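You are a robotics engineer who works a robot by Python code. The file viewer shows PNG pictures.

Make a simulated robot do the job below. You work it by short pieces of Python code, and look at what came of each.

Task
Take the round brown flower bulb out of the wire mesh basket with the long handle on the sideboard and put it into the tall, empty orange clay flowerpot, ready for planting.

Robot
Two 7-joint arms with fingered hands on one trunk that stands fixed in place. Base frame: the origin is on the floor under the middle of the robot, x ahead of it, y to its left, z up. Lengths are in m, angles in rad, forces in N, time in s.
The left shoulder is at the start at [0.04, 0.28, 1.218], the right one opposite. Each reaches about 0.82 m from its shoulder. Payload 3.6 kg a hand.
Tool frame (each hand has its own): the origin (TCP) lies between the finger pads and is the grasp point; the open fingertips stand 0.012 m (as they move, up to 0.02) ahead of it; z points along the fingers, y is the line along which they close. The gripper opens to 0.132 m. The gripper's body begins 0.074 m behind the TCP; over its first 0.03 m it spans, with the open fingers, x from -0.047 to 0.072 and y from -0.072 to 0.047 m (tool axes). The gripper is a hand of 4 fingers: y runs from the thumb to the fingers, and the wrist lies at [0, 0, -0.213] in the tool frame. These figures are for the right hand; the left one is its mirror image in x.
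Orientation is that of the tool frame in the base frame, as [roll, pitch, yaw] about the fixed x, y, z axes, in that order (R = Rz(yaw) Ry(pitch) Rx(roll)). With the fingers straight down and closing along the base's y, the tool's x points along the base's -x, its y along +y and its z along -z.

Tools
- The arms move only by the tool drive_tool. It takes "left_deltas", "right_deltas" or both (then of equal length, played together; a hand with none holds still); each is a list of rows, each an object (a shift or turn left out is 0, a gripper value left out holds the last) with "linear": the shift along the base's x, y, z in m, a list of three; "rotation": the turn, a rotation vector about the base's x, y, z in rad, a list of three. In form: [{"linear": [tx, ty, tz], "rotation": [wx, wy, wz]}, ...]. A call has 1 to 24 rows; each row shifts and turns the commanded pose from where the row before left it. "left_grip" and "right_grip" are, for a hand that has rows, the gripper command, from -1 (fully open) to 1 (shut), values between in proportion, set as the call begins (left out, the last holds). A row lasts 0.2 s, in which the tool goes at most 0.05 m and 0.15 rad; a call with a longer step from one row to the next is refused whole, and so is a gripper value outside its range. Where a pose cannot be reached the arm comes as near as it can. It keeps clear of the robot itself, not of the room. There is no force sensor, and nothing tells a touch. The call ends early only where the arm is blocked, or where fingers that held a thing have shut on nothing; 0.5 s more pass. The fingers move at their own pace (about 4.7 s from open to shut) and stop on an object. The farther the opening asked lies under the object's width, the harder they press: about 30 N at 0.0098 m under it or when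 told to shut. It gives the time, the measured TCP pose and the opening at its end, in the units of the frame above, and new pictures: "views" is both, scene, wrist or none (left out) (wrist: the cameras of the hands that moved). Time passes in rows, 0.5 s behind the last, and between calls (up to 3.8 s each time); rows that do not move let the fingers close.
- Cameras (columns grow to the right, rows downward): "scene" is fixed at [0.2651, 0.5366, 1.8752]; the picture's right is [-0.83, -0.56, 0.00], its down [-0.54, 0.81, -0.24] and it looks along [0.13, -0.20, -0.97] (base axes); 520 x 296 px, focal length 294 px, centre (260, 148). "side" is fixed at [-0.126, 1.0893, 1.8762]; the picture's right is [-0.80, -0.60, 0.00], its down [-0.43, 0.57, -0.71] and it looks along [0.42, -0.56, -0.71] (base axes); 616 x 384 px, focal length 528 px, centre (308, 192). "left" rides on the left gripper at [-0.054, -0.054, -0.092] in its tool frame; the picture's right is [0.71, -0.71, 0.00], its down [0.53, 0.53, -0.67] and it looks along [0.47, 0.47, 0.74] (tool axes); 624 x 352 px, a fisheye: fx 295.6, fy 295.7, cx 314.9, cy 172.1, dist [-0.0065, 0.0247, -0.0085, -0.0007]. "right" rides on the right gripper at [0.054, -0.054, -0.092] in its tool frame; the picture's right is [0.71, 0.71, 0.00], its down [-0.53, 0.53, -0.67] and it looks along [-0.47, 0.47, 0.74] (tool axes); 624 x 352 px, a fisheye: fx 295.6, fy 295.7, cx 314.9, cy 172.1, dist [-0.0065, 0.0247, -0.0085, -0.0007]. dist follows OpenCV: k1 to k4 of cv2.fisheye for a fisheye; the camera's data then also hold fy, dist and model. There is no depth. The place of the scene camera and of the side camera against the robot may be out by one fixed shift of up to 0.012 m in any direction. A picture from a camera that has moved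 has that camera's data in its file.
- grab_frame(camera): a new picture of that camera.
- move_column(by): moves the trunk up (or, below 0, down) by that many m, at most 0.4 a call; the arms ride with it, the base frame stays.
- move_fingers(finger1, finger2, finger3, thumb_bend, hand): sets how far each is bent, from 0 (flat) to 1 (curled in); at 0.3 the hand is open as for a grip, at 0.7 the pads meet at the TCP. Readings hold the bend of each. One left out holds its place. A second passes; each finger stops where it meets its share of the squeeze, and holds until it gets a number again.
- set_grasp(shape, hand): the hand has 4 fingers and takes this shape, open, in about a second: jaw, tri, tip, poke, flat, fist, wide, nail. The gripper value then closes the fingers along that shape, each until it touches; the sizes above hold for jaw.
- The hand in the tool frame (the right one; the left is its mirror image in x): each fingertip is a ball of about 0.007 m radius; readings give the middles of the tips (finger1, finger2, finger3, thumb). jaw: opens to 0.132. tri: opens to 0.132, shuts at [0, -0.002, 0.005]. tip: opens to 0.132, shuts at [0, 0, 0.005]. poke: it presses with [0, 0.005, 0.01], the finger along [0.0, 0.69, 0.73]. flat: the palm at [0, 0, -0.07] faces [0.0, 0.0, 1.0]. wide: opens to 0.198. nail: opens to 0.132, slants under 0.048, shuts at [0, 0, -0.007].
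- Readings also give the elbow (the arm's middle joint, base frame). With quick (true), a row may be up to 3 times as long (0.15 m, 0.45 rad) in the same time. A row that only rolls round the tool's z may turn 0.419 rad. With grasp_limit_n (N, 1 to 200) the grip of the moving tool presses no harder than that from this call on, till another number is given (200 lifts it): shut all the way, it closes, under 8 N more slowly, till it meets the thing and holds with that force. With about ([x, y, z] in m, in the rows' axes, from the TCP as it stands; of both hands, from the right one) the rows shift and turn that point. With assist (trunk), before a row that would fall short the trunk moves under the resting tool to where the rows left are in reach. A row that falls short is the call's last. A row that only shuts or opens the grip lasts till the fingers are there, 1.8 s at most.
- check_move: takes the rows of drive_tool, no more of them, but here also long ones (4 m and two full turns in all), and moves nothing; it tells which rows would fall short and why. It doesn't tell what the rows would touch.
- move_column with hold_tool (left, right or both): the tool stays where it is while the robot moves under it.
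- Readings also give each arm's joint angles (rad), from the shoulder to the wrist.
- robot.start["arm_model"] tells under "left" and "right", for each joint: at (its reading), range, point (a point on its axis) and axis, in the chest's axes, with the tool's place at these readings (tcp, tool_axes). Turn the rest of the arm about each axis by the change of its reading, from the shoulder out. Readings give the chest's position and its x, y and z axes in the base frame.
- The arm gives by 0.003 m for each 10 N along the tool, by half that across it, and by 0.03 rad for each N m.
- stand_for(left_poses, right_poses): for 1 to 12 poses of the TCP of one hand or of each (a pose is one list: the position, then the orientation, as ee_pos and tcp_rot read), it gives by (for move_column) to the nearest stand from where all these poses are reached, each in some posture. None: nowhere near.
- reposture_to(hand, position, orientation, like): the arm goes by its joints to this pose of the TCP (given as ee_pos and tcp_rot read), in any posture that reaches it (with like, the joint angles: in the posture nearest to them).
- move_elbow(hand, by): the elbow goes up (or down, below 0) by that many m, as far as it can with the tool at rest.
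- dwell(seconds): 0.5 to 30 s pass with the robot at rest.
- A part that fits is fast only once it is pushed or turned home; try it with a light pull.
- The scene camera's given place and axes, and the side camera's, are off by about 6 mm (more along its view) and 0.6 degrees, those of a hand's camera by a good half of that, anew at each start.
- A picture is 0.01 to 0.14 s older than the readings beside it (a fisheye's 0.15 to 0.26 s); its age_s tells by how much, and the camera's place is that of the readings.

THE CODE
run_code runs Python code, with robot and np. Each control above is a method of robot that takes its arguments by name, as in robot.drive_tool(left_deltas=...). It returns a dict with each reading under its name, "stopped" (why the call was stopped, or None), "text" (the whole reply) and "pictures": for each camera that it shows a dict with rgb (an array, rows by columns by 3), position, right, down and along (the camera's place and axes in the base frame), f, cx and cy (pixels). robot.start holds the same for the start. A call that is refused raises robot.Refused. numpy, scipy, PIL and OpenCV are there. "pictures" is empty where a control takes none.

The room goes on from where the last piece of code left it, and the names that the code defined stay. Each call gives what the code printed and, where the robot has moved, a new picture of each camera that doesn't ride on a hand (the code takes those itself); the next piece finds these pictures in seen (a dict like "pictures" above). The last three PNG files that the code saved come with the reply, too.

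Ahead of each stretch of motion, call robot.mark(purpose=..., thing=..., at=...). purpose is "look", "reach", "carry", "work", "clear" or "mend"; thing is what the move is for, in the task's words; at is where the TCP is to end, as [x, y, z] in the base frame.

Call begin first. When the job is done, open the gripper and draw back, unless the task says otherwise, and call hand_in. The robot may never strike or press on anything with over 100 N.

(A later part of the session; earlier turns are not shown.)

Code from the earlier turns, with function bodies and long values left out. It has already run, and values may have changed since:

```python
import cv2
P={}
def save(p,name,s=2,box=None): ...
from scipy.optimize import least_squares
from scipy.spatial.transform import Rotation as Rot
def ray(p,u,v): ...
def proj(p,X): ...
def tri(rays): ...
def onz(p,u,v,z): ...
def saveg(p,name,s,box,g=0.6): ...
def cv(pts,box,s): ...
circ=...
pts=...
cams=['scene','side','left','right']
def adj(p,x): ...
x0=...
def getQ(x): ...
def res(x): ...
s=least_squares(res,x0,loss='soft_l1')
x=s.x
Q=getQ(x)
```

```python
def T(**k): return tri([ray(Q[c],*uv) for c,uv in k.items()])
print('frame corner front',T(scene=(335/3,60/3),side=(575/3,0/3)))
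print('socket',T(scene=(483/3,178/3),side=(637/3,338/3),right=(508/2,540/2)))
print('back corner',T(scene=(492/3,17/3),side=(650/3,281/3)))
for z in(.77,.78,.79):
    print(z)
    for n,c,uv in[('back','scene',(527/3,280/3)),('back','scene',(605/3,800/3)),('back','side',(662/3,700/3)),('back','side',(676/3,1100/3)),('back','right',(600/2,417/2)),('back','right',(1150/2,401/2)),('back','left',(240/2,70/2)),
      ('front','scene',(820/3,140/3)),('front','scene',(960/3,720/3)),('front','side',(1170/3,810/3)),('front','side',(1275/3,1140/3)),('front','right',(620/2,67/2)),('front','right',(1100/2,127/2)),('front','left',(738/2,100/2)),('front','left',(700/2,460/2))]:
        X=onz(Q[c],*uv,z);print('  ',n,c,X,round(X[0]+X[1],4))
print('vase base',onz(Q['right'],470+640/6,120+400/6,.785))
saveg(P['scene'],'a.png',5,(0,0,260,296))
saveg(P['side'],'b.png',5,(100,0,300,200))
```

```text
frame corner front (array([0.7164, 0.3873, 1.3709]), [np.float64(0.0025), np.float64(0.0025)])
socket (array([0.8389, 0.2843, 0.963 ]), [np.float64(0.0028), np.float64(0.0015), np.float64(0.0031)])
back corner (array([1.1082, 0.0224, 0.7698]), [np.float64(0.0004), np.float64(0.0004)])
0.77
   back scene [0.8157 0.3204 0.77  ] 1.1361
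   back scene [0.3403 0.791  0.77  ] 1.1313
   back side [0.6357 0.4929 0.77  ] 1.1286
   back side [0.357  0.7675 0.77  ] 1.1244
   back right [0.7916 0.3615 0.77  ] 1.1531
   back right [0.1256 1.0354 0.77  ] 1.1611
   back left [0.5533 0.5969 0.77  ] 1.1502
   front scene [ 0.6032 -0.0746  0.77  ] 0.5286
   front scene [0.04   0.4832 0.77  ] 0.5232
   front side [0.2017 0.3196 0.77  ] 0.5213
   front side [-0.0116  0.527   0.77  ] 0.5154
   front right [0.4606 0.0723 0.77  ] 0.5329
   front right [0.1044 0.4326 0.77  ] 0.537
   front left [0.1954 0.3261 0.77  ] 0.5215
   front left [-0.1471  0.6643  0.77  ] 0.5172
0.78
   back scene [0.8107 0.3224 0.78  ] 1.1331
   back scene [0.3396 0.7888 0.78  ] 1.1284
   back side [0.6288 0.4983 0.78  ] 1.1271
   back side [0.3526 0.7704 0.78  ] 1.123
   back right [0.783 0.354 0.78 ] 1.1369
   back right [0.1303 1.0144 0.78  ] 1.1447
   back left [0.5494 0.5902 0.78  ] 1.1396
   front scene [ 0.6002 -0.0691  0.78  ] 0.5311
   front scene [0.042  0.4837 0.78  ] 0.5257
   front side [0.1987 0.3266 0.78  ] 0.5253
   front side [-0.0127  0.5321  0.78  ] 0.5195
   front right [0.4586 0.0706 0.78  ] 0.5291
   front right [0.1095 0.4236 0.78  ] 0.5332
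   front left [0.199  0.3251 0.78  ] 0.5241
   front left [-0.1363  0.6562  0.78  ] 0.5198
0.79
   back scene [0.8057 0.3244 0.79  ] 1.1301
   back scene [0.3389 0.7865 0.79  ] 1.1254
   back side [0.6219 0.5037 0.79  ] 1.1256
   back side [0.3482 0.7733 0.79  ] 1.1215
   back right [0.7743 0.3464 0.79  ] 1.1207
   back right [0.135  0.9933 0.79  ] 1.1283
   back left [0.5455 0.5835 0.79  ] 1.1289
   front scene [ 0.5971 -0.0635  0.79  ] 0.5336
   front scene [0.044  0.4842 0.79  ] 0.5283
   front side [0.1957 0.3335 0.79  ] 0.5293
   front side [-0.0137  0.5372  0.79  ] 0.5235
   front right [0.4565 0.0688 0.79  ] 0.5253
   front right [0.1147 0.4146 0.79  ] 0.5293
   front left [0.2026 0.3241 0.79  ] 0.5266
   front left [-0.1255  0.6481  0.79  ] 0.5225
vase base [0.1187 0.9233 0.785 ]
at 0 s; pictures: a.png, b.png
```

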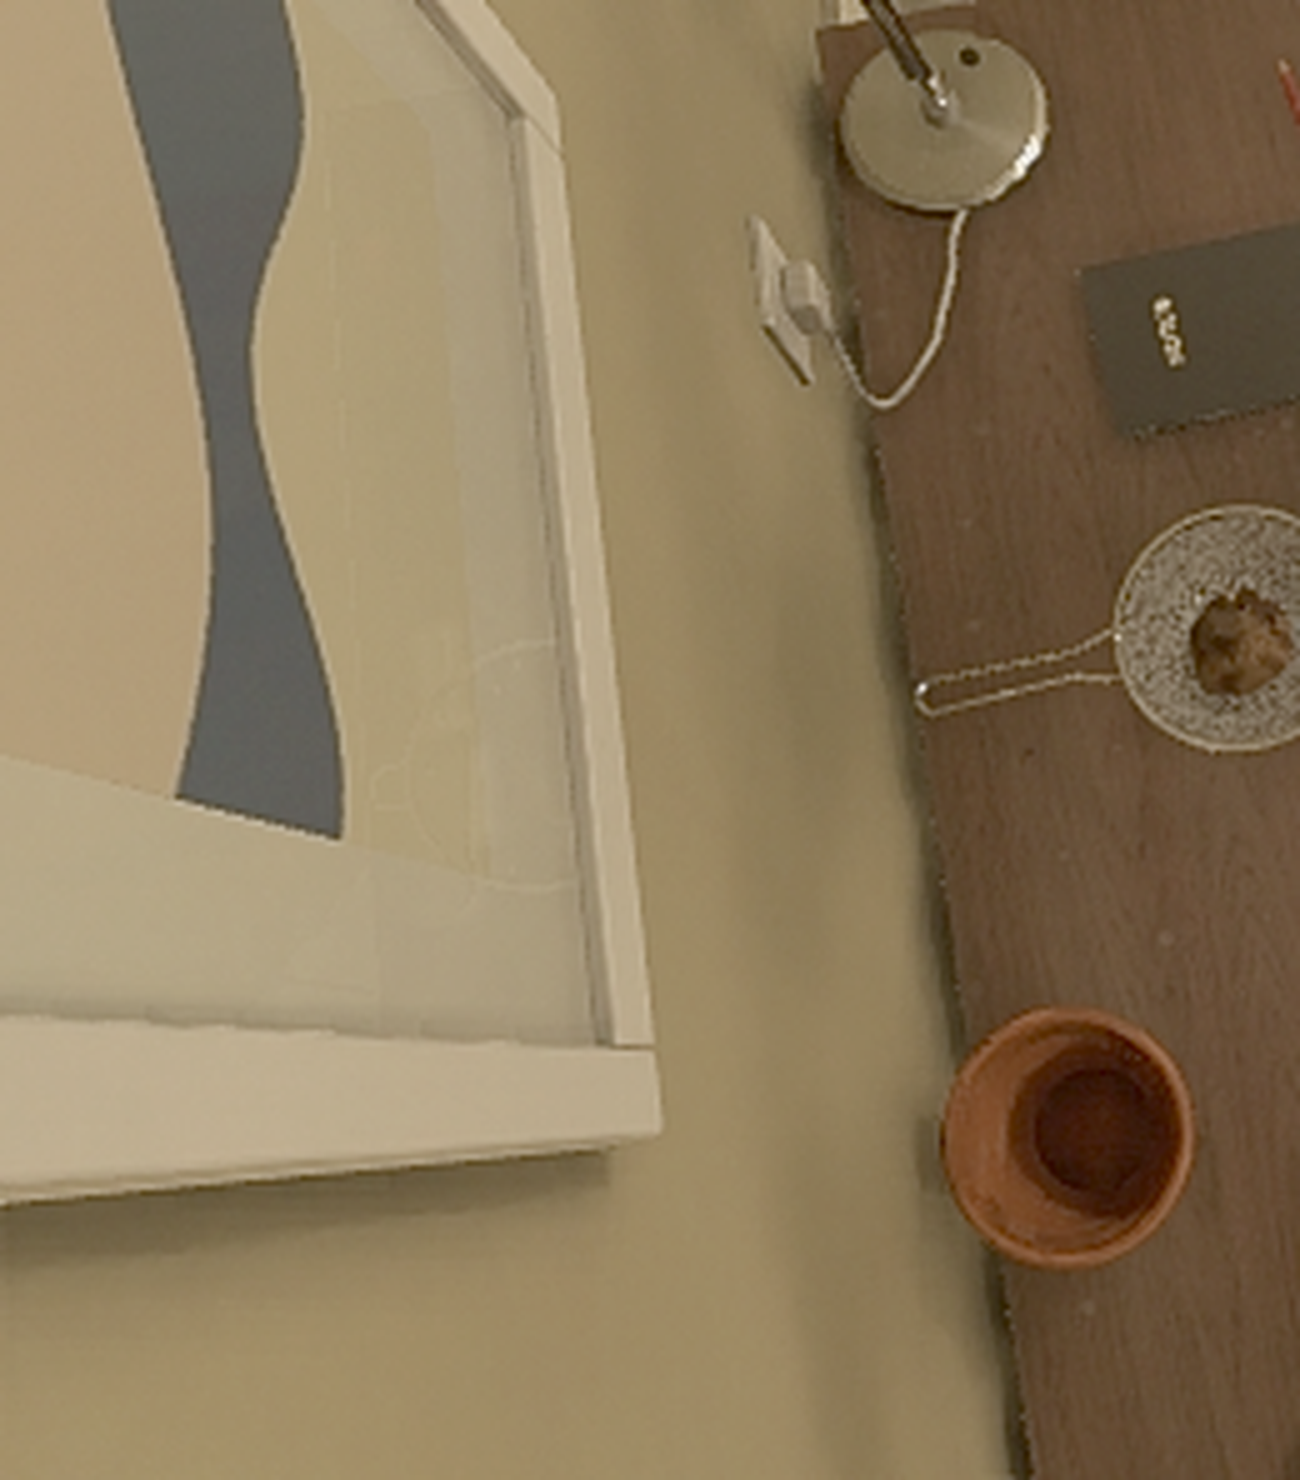

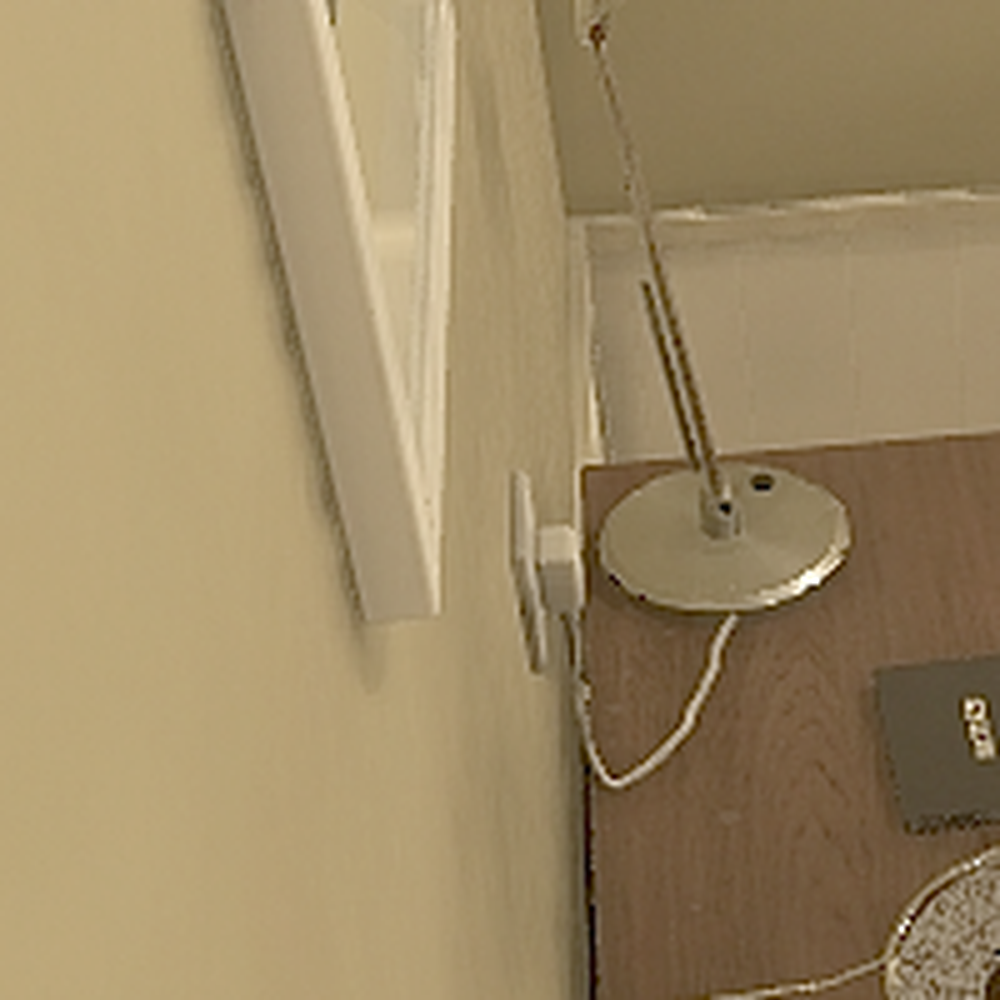

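```python
from PIL import ImageDraw
pot=np.array([0.3664,0.6403]);bulb=np.array([0.478,0.296])
def rz(c,uv,ctr,zs): return np.array([np.linalg.norm(onz(Q[c],*uv,z)[:2]-ctr) for z in zs])
zs=np.arange(.785,.94,.01)
sil=[('side',uv) for uv in cv([(175,620),(215,720),(250,750),(280,780),(310,835),(340,880),(400,940),(520,975),(640,945),(725,860),(750,790),(765,730),(780,685),(810,630),(848,520)],(205,240),10)]
for nm,S in(('L',sil[:8]),('R',sil[7:]),('left',[('left',uv) for uv in cv([(480,70),(520,105),(545,165),(540,230),(528,310),(530,350),(528,400)],(95,80),5)]),('right',[('right',uv) for uv in cv([(215,320),(280,385),(345,445),(390,462),(425,515)],(470,120),6)])):
    print(nm,np.min([rz(c,uv,pot,zs) for c,uv in S],0))
print(zs)
print('floor',[ (onz(Q['scene'],*uv,.793)[:2]-pot).round(4) for uv in cv([(378,480),(550,303),(550,655),(440,340),(430,600),(680,380),(680,590)],(180,192),14)])
for uv in cv([(530,182),(520,245),(500,288)],(205,240),10): print('inner',rz('side',uv,pot,zs[-7:]))
print('scene inner',[np.linalg.norm(onz(Q['scene'],*uv,z)[:2]-pot).round(4) for uv,z in zip(cv([(788,490),(560,185),(470,212),(470,760)],(180,192),14),(.935,.935,.9,.9))])
zs=np.arange(.79,.895,.005)
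bs={'rL':[('right',uv) for uv in cv([(560,590),(480,610),(420,660),(392,740),(405,810),(440,860),(475,905),(510,920),(545,928),(560,955),(605,975)],(320,40),8)],
'rR':[('right',uv) for uv in cv([(560,590),(640,625),(700,675),(712,760),(708,840),(695,880),(672,905),(660,945),(640,968),(605,975)],(320,40),8)],
'sL':[('side',uv) for uv in cv([(880,575),(835,530),(820,460),(830,400),(860,370),(885,350),(885,315),(925,292)],(215,155),10)],
'sR':[('side',uv) for uv in cv([(1030,580),(1075,535),(1078,420),(1045,385),(1030,345),(995,315),(965,298),(925,292)],(215,155),10)]}
print(zs)
for nm,S in bs.items():
    c=S[0][0];U=np.array([uv for _,uv in S]);t=np.linspace(0,len(U)-1,80)
    U=np.stack([np.interp(t,np.arange(len(U)),U[:,k]) for k in(0,1)],1)
    print(nm,np.min([rz(c,uv,bulb,zs) for uv in U],0))
# average many still frames for a cleaner look
def avg(c,n=12):
    a=[robot.grab_frame(camera=c)['pictures'][c] for _ in range(n)]
    q=dict(a[0]);q['rgb']=np.mean([p['rgb'] for p in a],0).round().astype(np.uint8);return q
A={c:avg(c,4) for c in('right','side','scene')}
saveg(A['right'],'a.png',14,(355,100,425,175))
saveg(A['side'],'b.png',20,(288,175,333,222))
saveg(A['scene'],'c.png',24,(230,110,266,146))
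```

```text
L [0.0439 0.0494 0.0527 0.0552 0.0568 0.0587 0.0599 0.0617 0.0641 0.067
 0.0701 0.0731 0.0736 0.0745 0.0759 0.0779]
R [0.0439 0.0486 0.0506 0.0525 0.0543 0.0558 0.0579 0.0601 0.0622 0.0648
 0.0679 0.0712 0.074  0.0763 0.0778 0.0798]
left [0.0425 0.0492 0.052  0.0536 0.0563 0.0599 0.0615 0.0625 0.0646 0.0679
 0.0716 0.0749 0.0773 0.0802 0.0842 0.0891]
right [0.0442 0.0459 0.0513 0.0593 0.0549 0.0534 0.0561 0.0624 0.0663 0.0636
 0.0652 0.0708 0.0773 0.0787 0.0767 0.0793]
[0.785 0.795 0.805 0.815 0.825 0.835 0.845 0.855 0.865 0.875 0.885 0.895
 0.905 0.915 0.925 0.935]
floor [array([0.0362, 0.0265]), array([ 0.0254, -0.0333]), array([-0.0248,  0.037 ]), array([ 0.0434, -0.0102]), array([0.0081, 0.0429]), array([-0.0133, -0.0361]), array([-0.0429,  0.006 ])]
inner [0.1141 0.1064 0.0987 0.091  0.0833 0.0757 0.0681]
inner [0.0957 0.0881 0.0806 0.0731 0.0655 0.0581 0.0506]
inner [0.0836 0.0761 0.0687 0.0612 0.0538 0.0463 0.0389]
scene inner [np.float64(0.0699), np.float64(0.068), np.float64(0.0614), np.float64(0.0601)]
[0.79  0.795 0.8   0.805 0.81  0.815 0.82  0.825 0.83  0.835 0.84  0.845
 0.85  0.855 0.86  0.865 0.87  0.875 0.88  0.885 0.89 ]
rL [0.0216 0.0248 0.0281 0.0311 0.0335 0.0352 0.036  0.0362 0.0351 0.034
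 0.0328 0.0315 0.0302 0.0267 0.0232 0.0199 0.0169 0.0146 0.0133 0.0125
 0.0099]
rR [0.0248 0.0269 0.0291 0.0312 0.0333 0.0354 0.037  0.0375 0.0367 0.0358
 0.0346 0.0331 0.0317 0.0303 0.0285 0.0249 0.0215 0.0185 0.016  0.0139
 0.0112]
sL [0.0194 0.0206 0.0226 0.0253 0.0279 0.0306 0.0329 0.0336 0.0342 0.0346
 0.034  0.0329 0.0299 0.0265 0.0232 0.0202 0.018  0.0169 0.0168 0.0137
 0.0097]
sR [0.0233 0.0246 0.0267 0.0293 0.0319 0.0346 0.0352 0.0352 0.0352 0.0352
 0.0343 0.0315 0.0291 0.0273 0.026  0.0246 0.0219 0.0187 0.0149 0.011
 0.0061]
at 0 s; pictures: a.png, b.png, c.png
```

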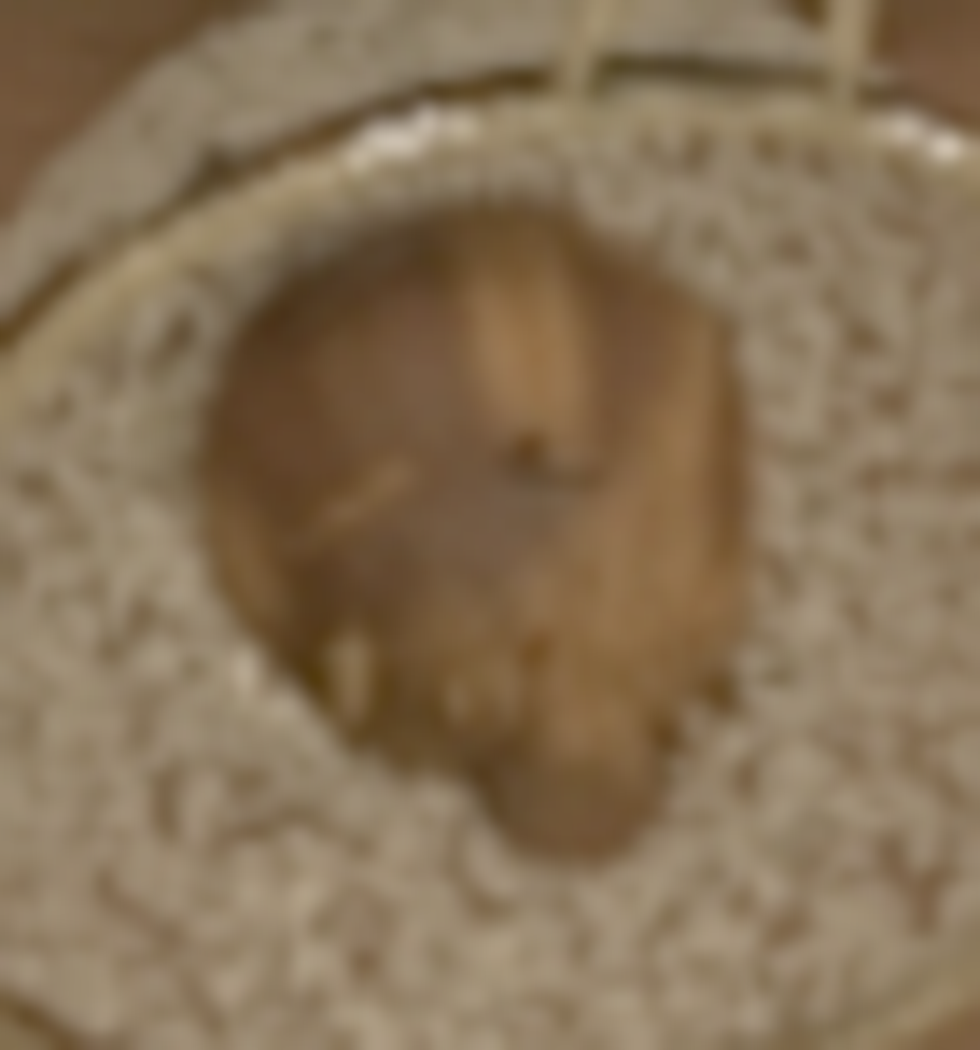

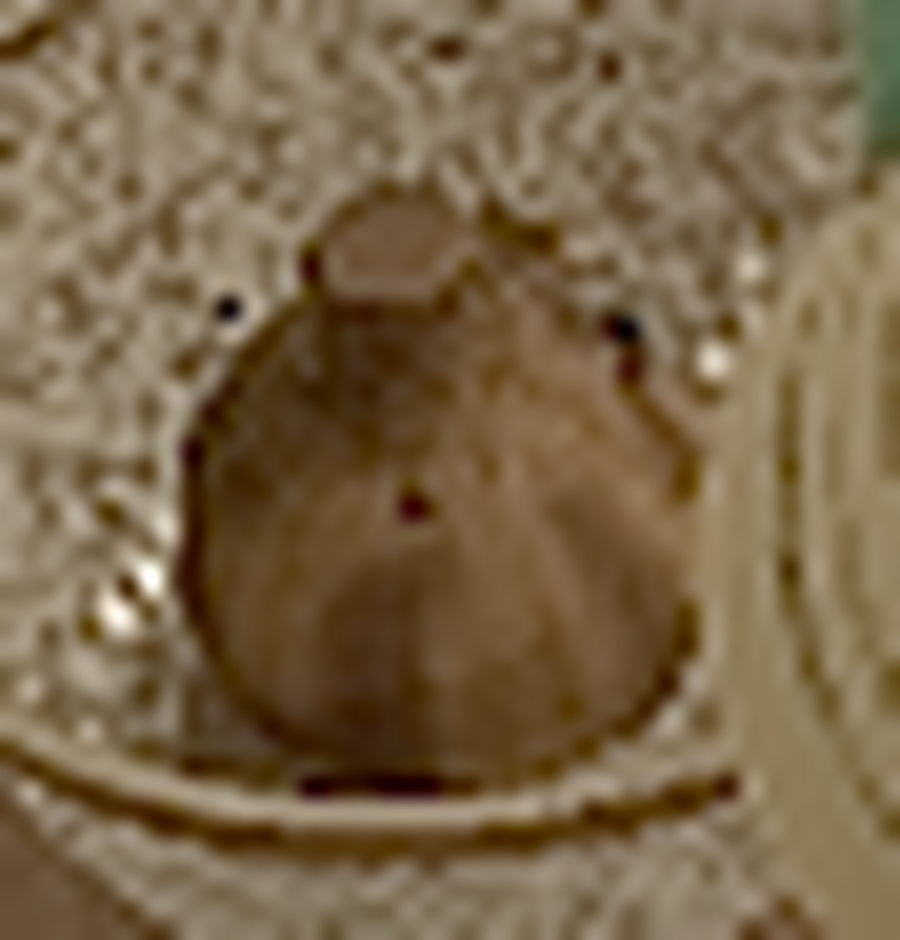

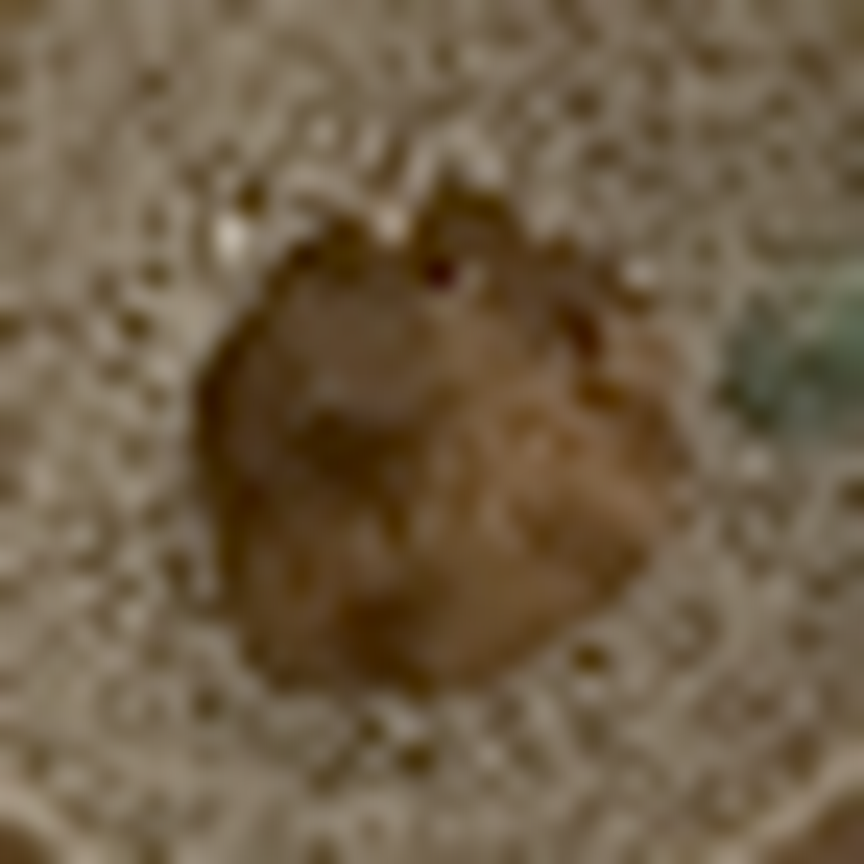

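```python
p0=np.array(robot.start['left_ee_pos'])
W=[p0,[.478,.295,.93],[.478,.295,.855],[.478,.295,1.0],[.42,.47,1.045],[.366,.64,1.035],[.366,.64,.862],[.366,.64,1.03]]
W=np.array(W,float)
r=robot.check_move(left_deltas=[{'linear':list(d)} for d in np.diff(W,axis=0)])
print(r['text'])
```

```text
every row is in reach
left fingertips at the last pose, as now bent (base frame): [[0.438, 0.639, 1.026], [0.365, 0.712, 1.026], [0.292, 0.639, 1.026], [0.365, 0.566, 1.026]]
at 0 s; pictures: scene, side
```

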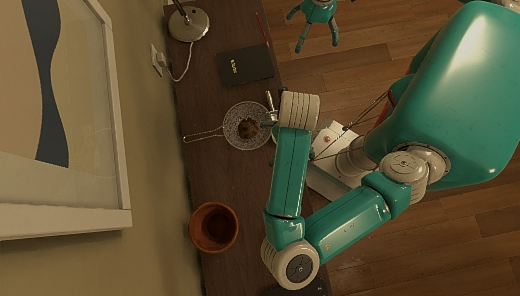

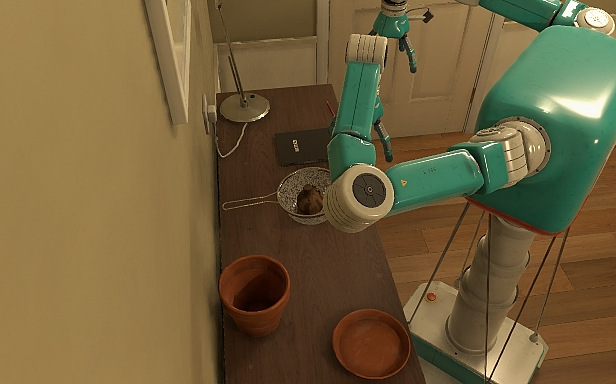

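```python
from math import comb
def bez(C,n,ease=True):
    C=np.array(C,float);m=len(C)-1
    t=np.linspace(0,1,400)
    B=sum(comb(m,i)*(t**i*(1-t)**(m-i))[:,None]*C[i] for i in range(m+1))
    L=np.r_[0,np.cumsum(np.linalg.norm(np.diff(B,axis=0),axis=1))]
    u=np.linspace(0,1,n+1);u=0.75*(3*u**2-2*u**3)+0.25*u if ease else u
    return np.stack([np.interp(u*L[-1],L,B[:,k]) for k in range(3)],1)
def rows(Pt): return [{'linear':[float(v) for v in d]} for d in np.diff(Pt,axis=0)]
cmd=np.array([.478,.295,.93])
Pt=bez([p0,[.40,.312,1.12],[.478,.295,1.05],cmd],11)
print(np.linalg.norm(np.diff(Pt,axis=0),axis=1))
robot.mark(purpose='reach',thing='round brown flower bulb',at=[.478,.295,.855])
r=robot.drive_tool(left_deltas=rows(Pt),left_grip=-0.5)
print(r['text'])
L1=avg('left',3);save(L1,'left.png',2)
```

```text
[0.0122 0.0214 0.0285 0.0336 0.0367 0.0377 0.0367 0.0336 0.0285 0.0214
 0.0122]
time: 3.4
left_ee_pos: [0.4777, 0.2931, 0.9327]
left_tcp_rot: [3.141, -0.001, -3.14]
left_finger_gap: 0.0954
left_shape: jaw
left_bend: [0.4, 0.4, 0.4, 0.42]
left_fingertips: [[-0.0563, 0.0, 0.0046], [0.0004, 0.0562, 0.0051], [0.0561, 0.0001, 0.0045], [0.0001, -0.0556, 0.0049]]
left_joint angles: [1.033, 1.011, -1.018, 1.693, -1.761, 1.553, -0.723]
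left_elbow: [0.2648, 0.4898, 1.1601]
right_ee_pos: [0.4173, 0.0387, 1.1776]
right_tcp_rot: [3.141, -0.001, 3.14]
right_finger_gap: 0.1322
right_shape: jaw
right_bend: [0.3, 0.3, 0.3, 0.3]
right_fingertips: [[0.0714, 0.0001, 0.0051], [0.0005, 0.0719, 0.0054], [-0.072, 0.001, 0.0045], [0.0, -0.073, 0.0051]]
right_joint angles: [1.784, 0.293, -0.976, 1.295, 1.682, -1.895, -0.157]
right_elbow: [0.3419, -0.2258, 1.2959]
left joints allow a turn about the tool's z of: [2.269, -3.84]
trunk travel left (down, up): [-0.484, 0.191]
chest position: [0.0032, 0.0006, 1.2053]
chest axes: [[0.9999, -0.0002, -0.014], [0.0002, 1.0, -0.0001], [0.014, 0.0001, 0.9999]]
at 3 s; pictures: scene, side, left.png
```

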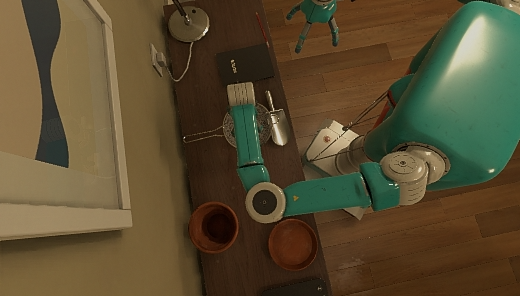

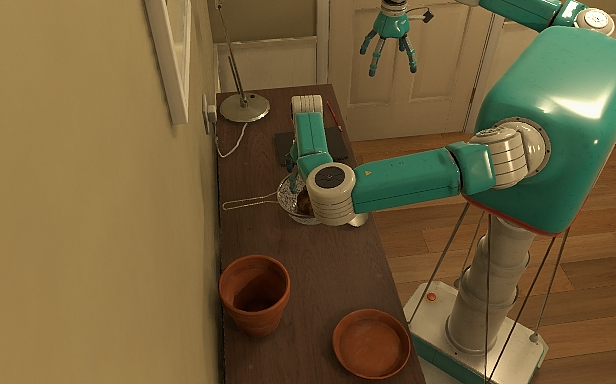

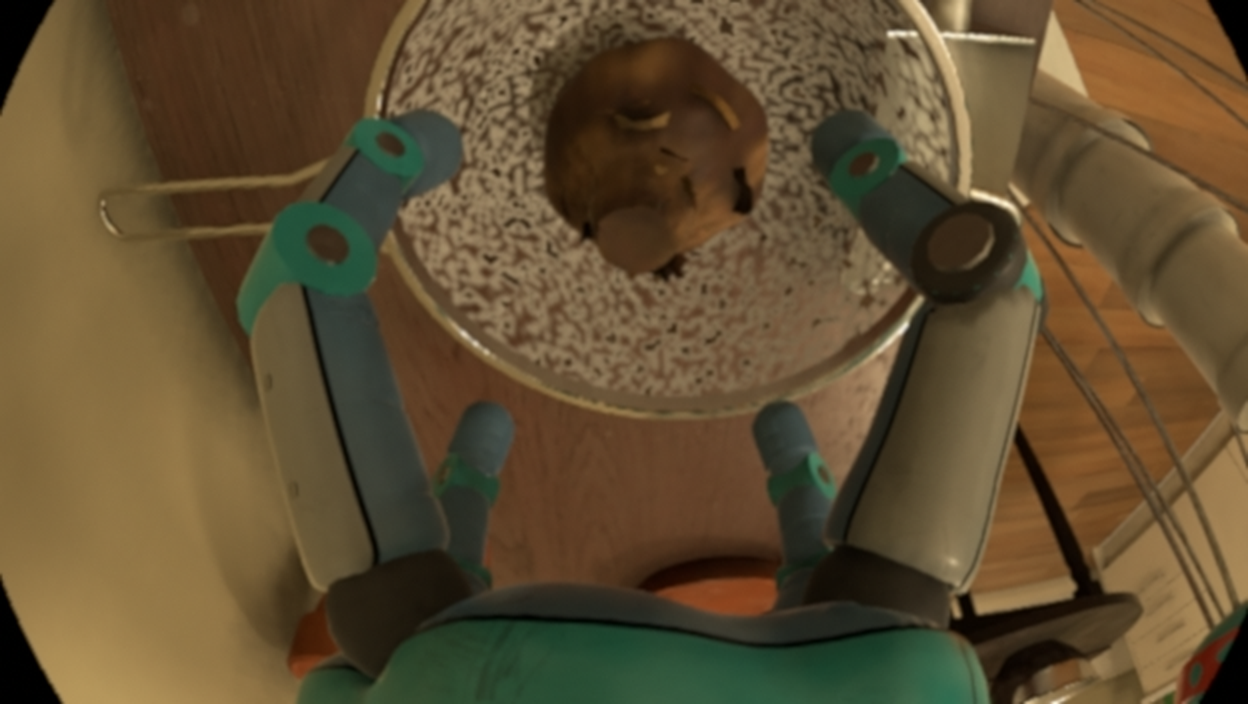

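```python
R1=r
def toolcam(p,r):
    R=Rot.from_euler('xyz',r['left_tcp_rot']).as_matrix();t=np.array(r['left_ee_pos'])
    q=dict(p);q['position']=R.T@(p['position']-t)
    for k in('right','down','along'):q[k]=R.T@p[k]
    return q
tc=toolcam(L1,r);print(tc['position'])
print('tips px2',proj(tc,np.array(r['left_fingertips']))*2)
print('tips px2 start',proj(tc,np.array(robot.start['left_fingertips']))*2)
def ony(uv,y,ax=1):
    o,d=ray(tc,uv[0]/2,uv[1]/2);return o+d*(y-o[ax])/d[ax]
for w in(.007,.01):
  print(w,'f1 now pip,dip',ony((327,243),-w),ony((391,145),-w),'start',ony((338,245),-w),ony((352,120),-w))
  print(w,'th now pip,dip',ony((960,240),w,0),ony((863,164),w,0),'start',ony((931,243),w,0),ony((918,120),w,0))
L1q=adj(L1,x[12:18])
for nm,Lc in(('raw',L1),('adj',L1q)):
    print(nm,'neck',tri([ray(Q['side'],288+390/20,175+247/20),ray(Q['right'],355+575/14,100+805/14),ray(Lc,635/2,238/2)]))
    print('hend',tri([ray(Q['scene'],183.5,140),ray(Q['side'],222.8,206.5),ray(Q['right'],374.5,224.5),ray(Lc,104/2,215/2)]))
    sv=cv([(372,110),(385,50),(412,5),(400,265),(460,335),(540,388),(620,410),(700,415),(790,400),(870,360),(963,170),(955,80),(920,10)],(0,0),2)
    f=least_squares(lambda c:[np.linalg.norm(onz(Lc,*uv,c[2])[:2]-c[:2])-.0864 for uv in sv],[.477,.295,.87]);print('sieve',f.x,np.abs(f.fun).max())
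    bsil=cv([(546,175),(548,125),(572,80),(610,50),(670,37),(700,50),(760,105),(768,145),(762,185),(560,213)],(0,0),2)
    D=np.array([ray(Lc,*uv)[1] for uv in bsil])
    f=least_squares(lambda c:np.linalg.norm(np.cross(np.r_[c[:2],.825]-Lc['position'],D),axis=1)-c[2],[.477,.295,.036]);print('bulb',f.x,f.fun)
saveg(L1,'a.png',7,(250,0,410,155),0.6)
S=avg('side',2);saveg(S,'b.png',10,(345,0,445,90),0.7)
```

```text
[-0.0532 -0.0532 -0.0928]
tips px2 [[406.978  129.2687]
 [478.5081 422.9795]
 [782.1627 423.1438]
 [847.7073 130.0697]]
tips px2 start [[338.5906  74.5763]
 [445.2146 450.4698]
 [815.075  450.7288]
 [916.9499  75.1651]]
0.007 f1 now pip,dip [-0.055  -0.007  -0.0406] [-0.0562 -0.007  -0.015 ] start [-0.0538 -0.007  -0.0398] [-0.0632 -0.007  -0.0159]
0.007 th now pip,dip [ 0.007  -0.0591 -0.0281] [ 0.007  -0.054   0.0036] start [ 0.007  -0.0553 -0.025 ] [ 0.007  -0.0676  0.0044]
0.01 f1 now pip,dip [-0.0549 -0.01   -0.044 ] [-0.056 -0.01  -0.02 ] start [-0.0538 -0.01   -0.0432] [-0.0626 -0.01   -0.0209]
0.01 th now pip,dip [ 0.01   -0.0594 -0.0249] [ 0.01   -0.0541  0.0084] start [ 0.01   -0.0554 -0.0217] [ 0.01   -0.0684  0.0092]
raw neck (array([0.4772, 0.299 , 0.8904]), [np.float64(0.005), np.float64(0.0028), np.float64(0.0061)])
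hend (array([0.6417, 0.464 , 0.8482]), [np.float64(0.0012), np.float64(0.0008), np.float64(0.0018), np.float64(0.0038)])
sieve [0.4657 0.2853 0.8826] 0.005290264679812362
bulb [0.4632 0.2936 0.0407] [ 0.0001 -0.0006 -0.0008 -0.0002  0.0014 -0.0004  0.0004 -0.0003 -0.0006
  0.0009]
adj neck (array([0.4785, 0.2997, 0.8892]), [np.float64(0.0034), np.float64(0.002), np.float64(0.004)])
hend (array([0.6428, 0.464 , 0.8489]), [np.float64(0.0001), np.float64(0.0005), np.float64(0.0005), np.float64(0.0002)])
sieve [0.4702 0.2863 0.8829] 0.005113071492800492
bulb [0.4676 0.2947 0.0408] [ 0.0001 -0.0006 -0.0008 -0.0002  0.0014 -0.0004  0.0004 -0.0003 -0.0006
  0.0009]
at 3 s; pictures: a.png, b.png
```

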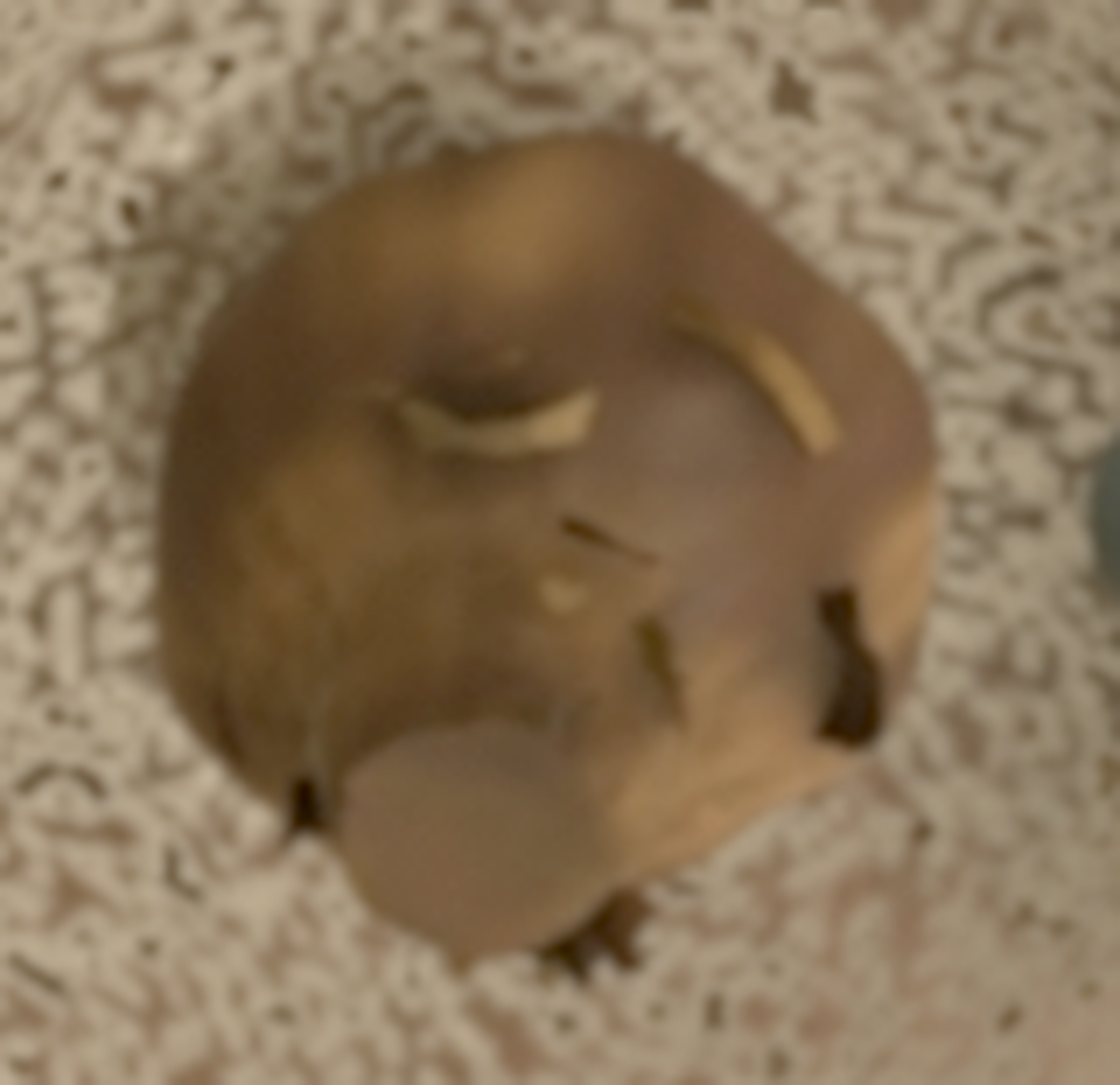

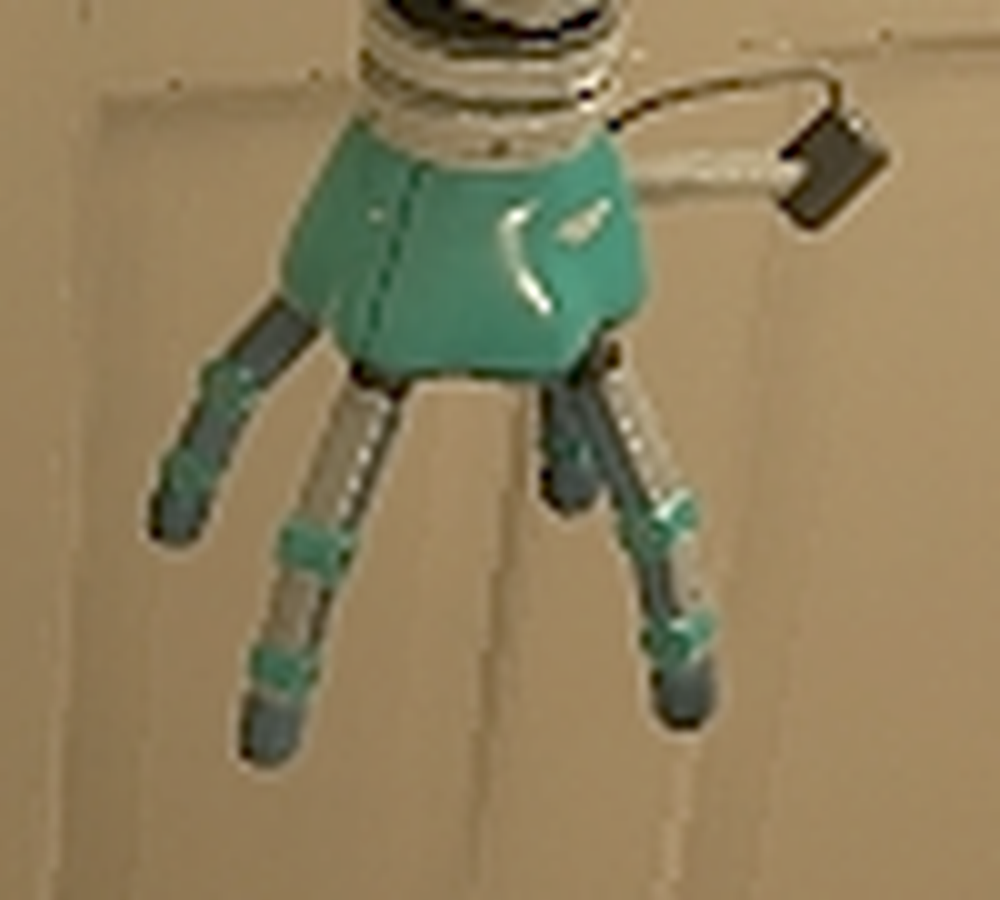

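```python
S2=avg('scene',2)
saveg(S2,'a.png',12,(270,0,360,65),0.7)
saveg(L1,'b.png',4,(170,0,500,240),0.8)
saveg(S,'c.png',12,(265,140,375,235),0.7)
print(L1['position'],robot.grab_frame(camera='left')['text'])
```

```text
[0.5311 0.2399 1.0254] taken
at 3 s; pictures: a.png, b.png, c.png
```

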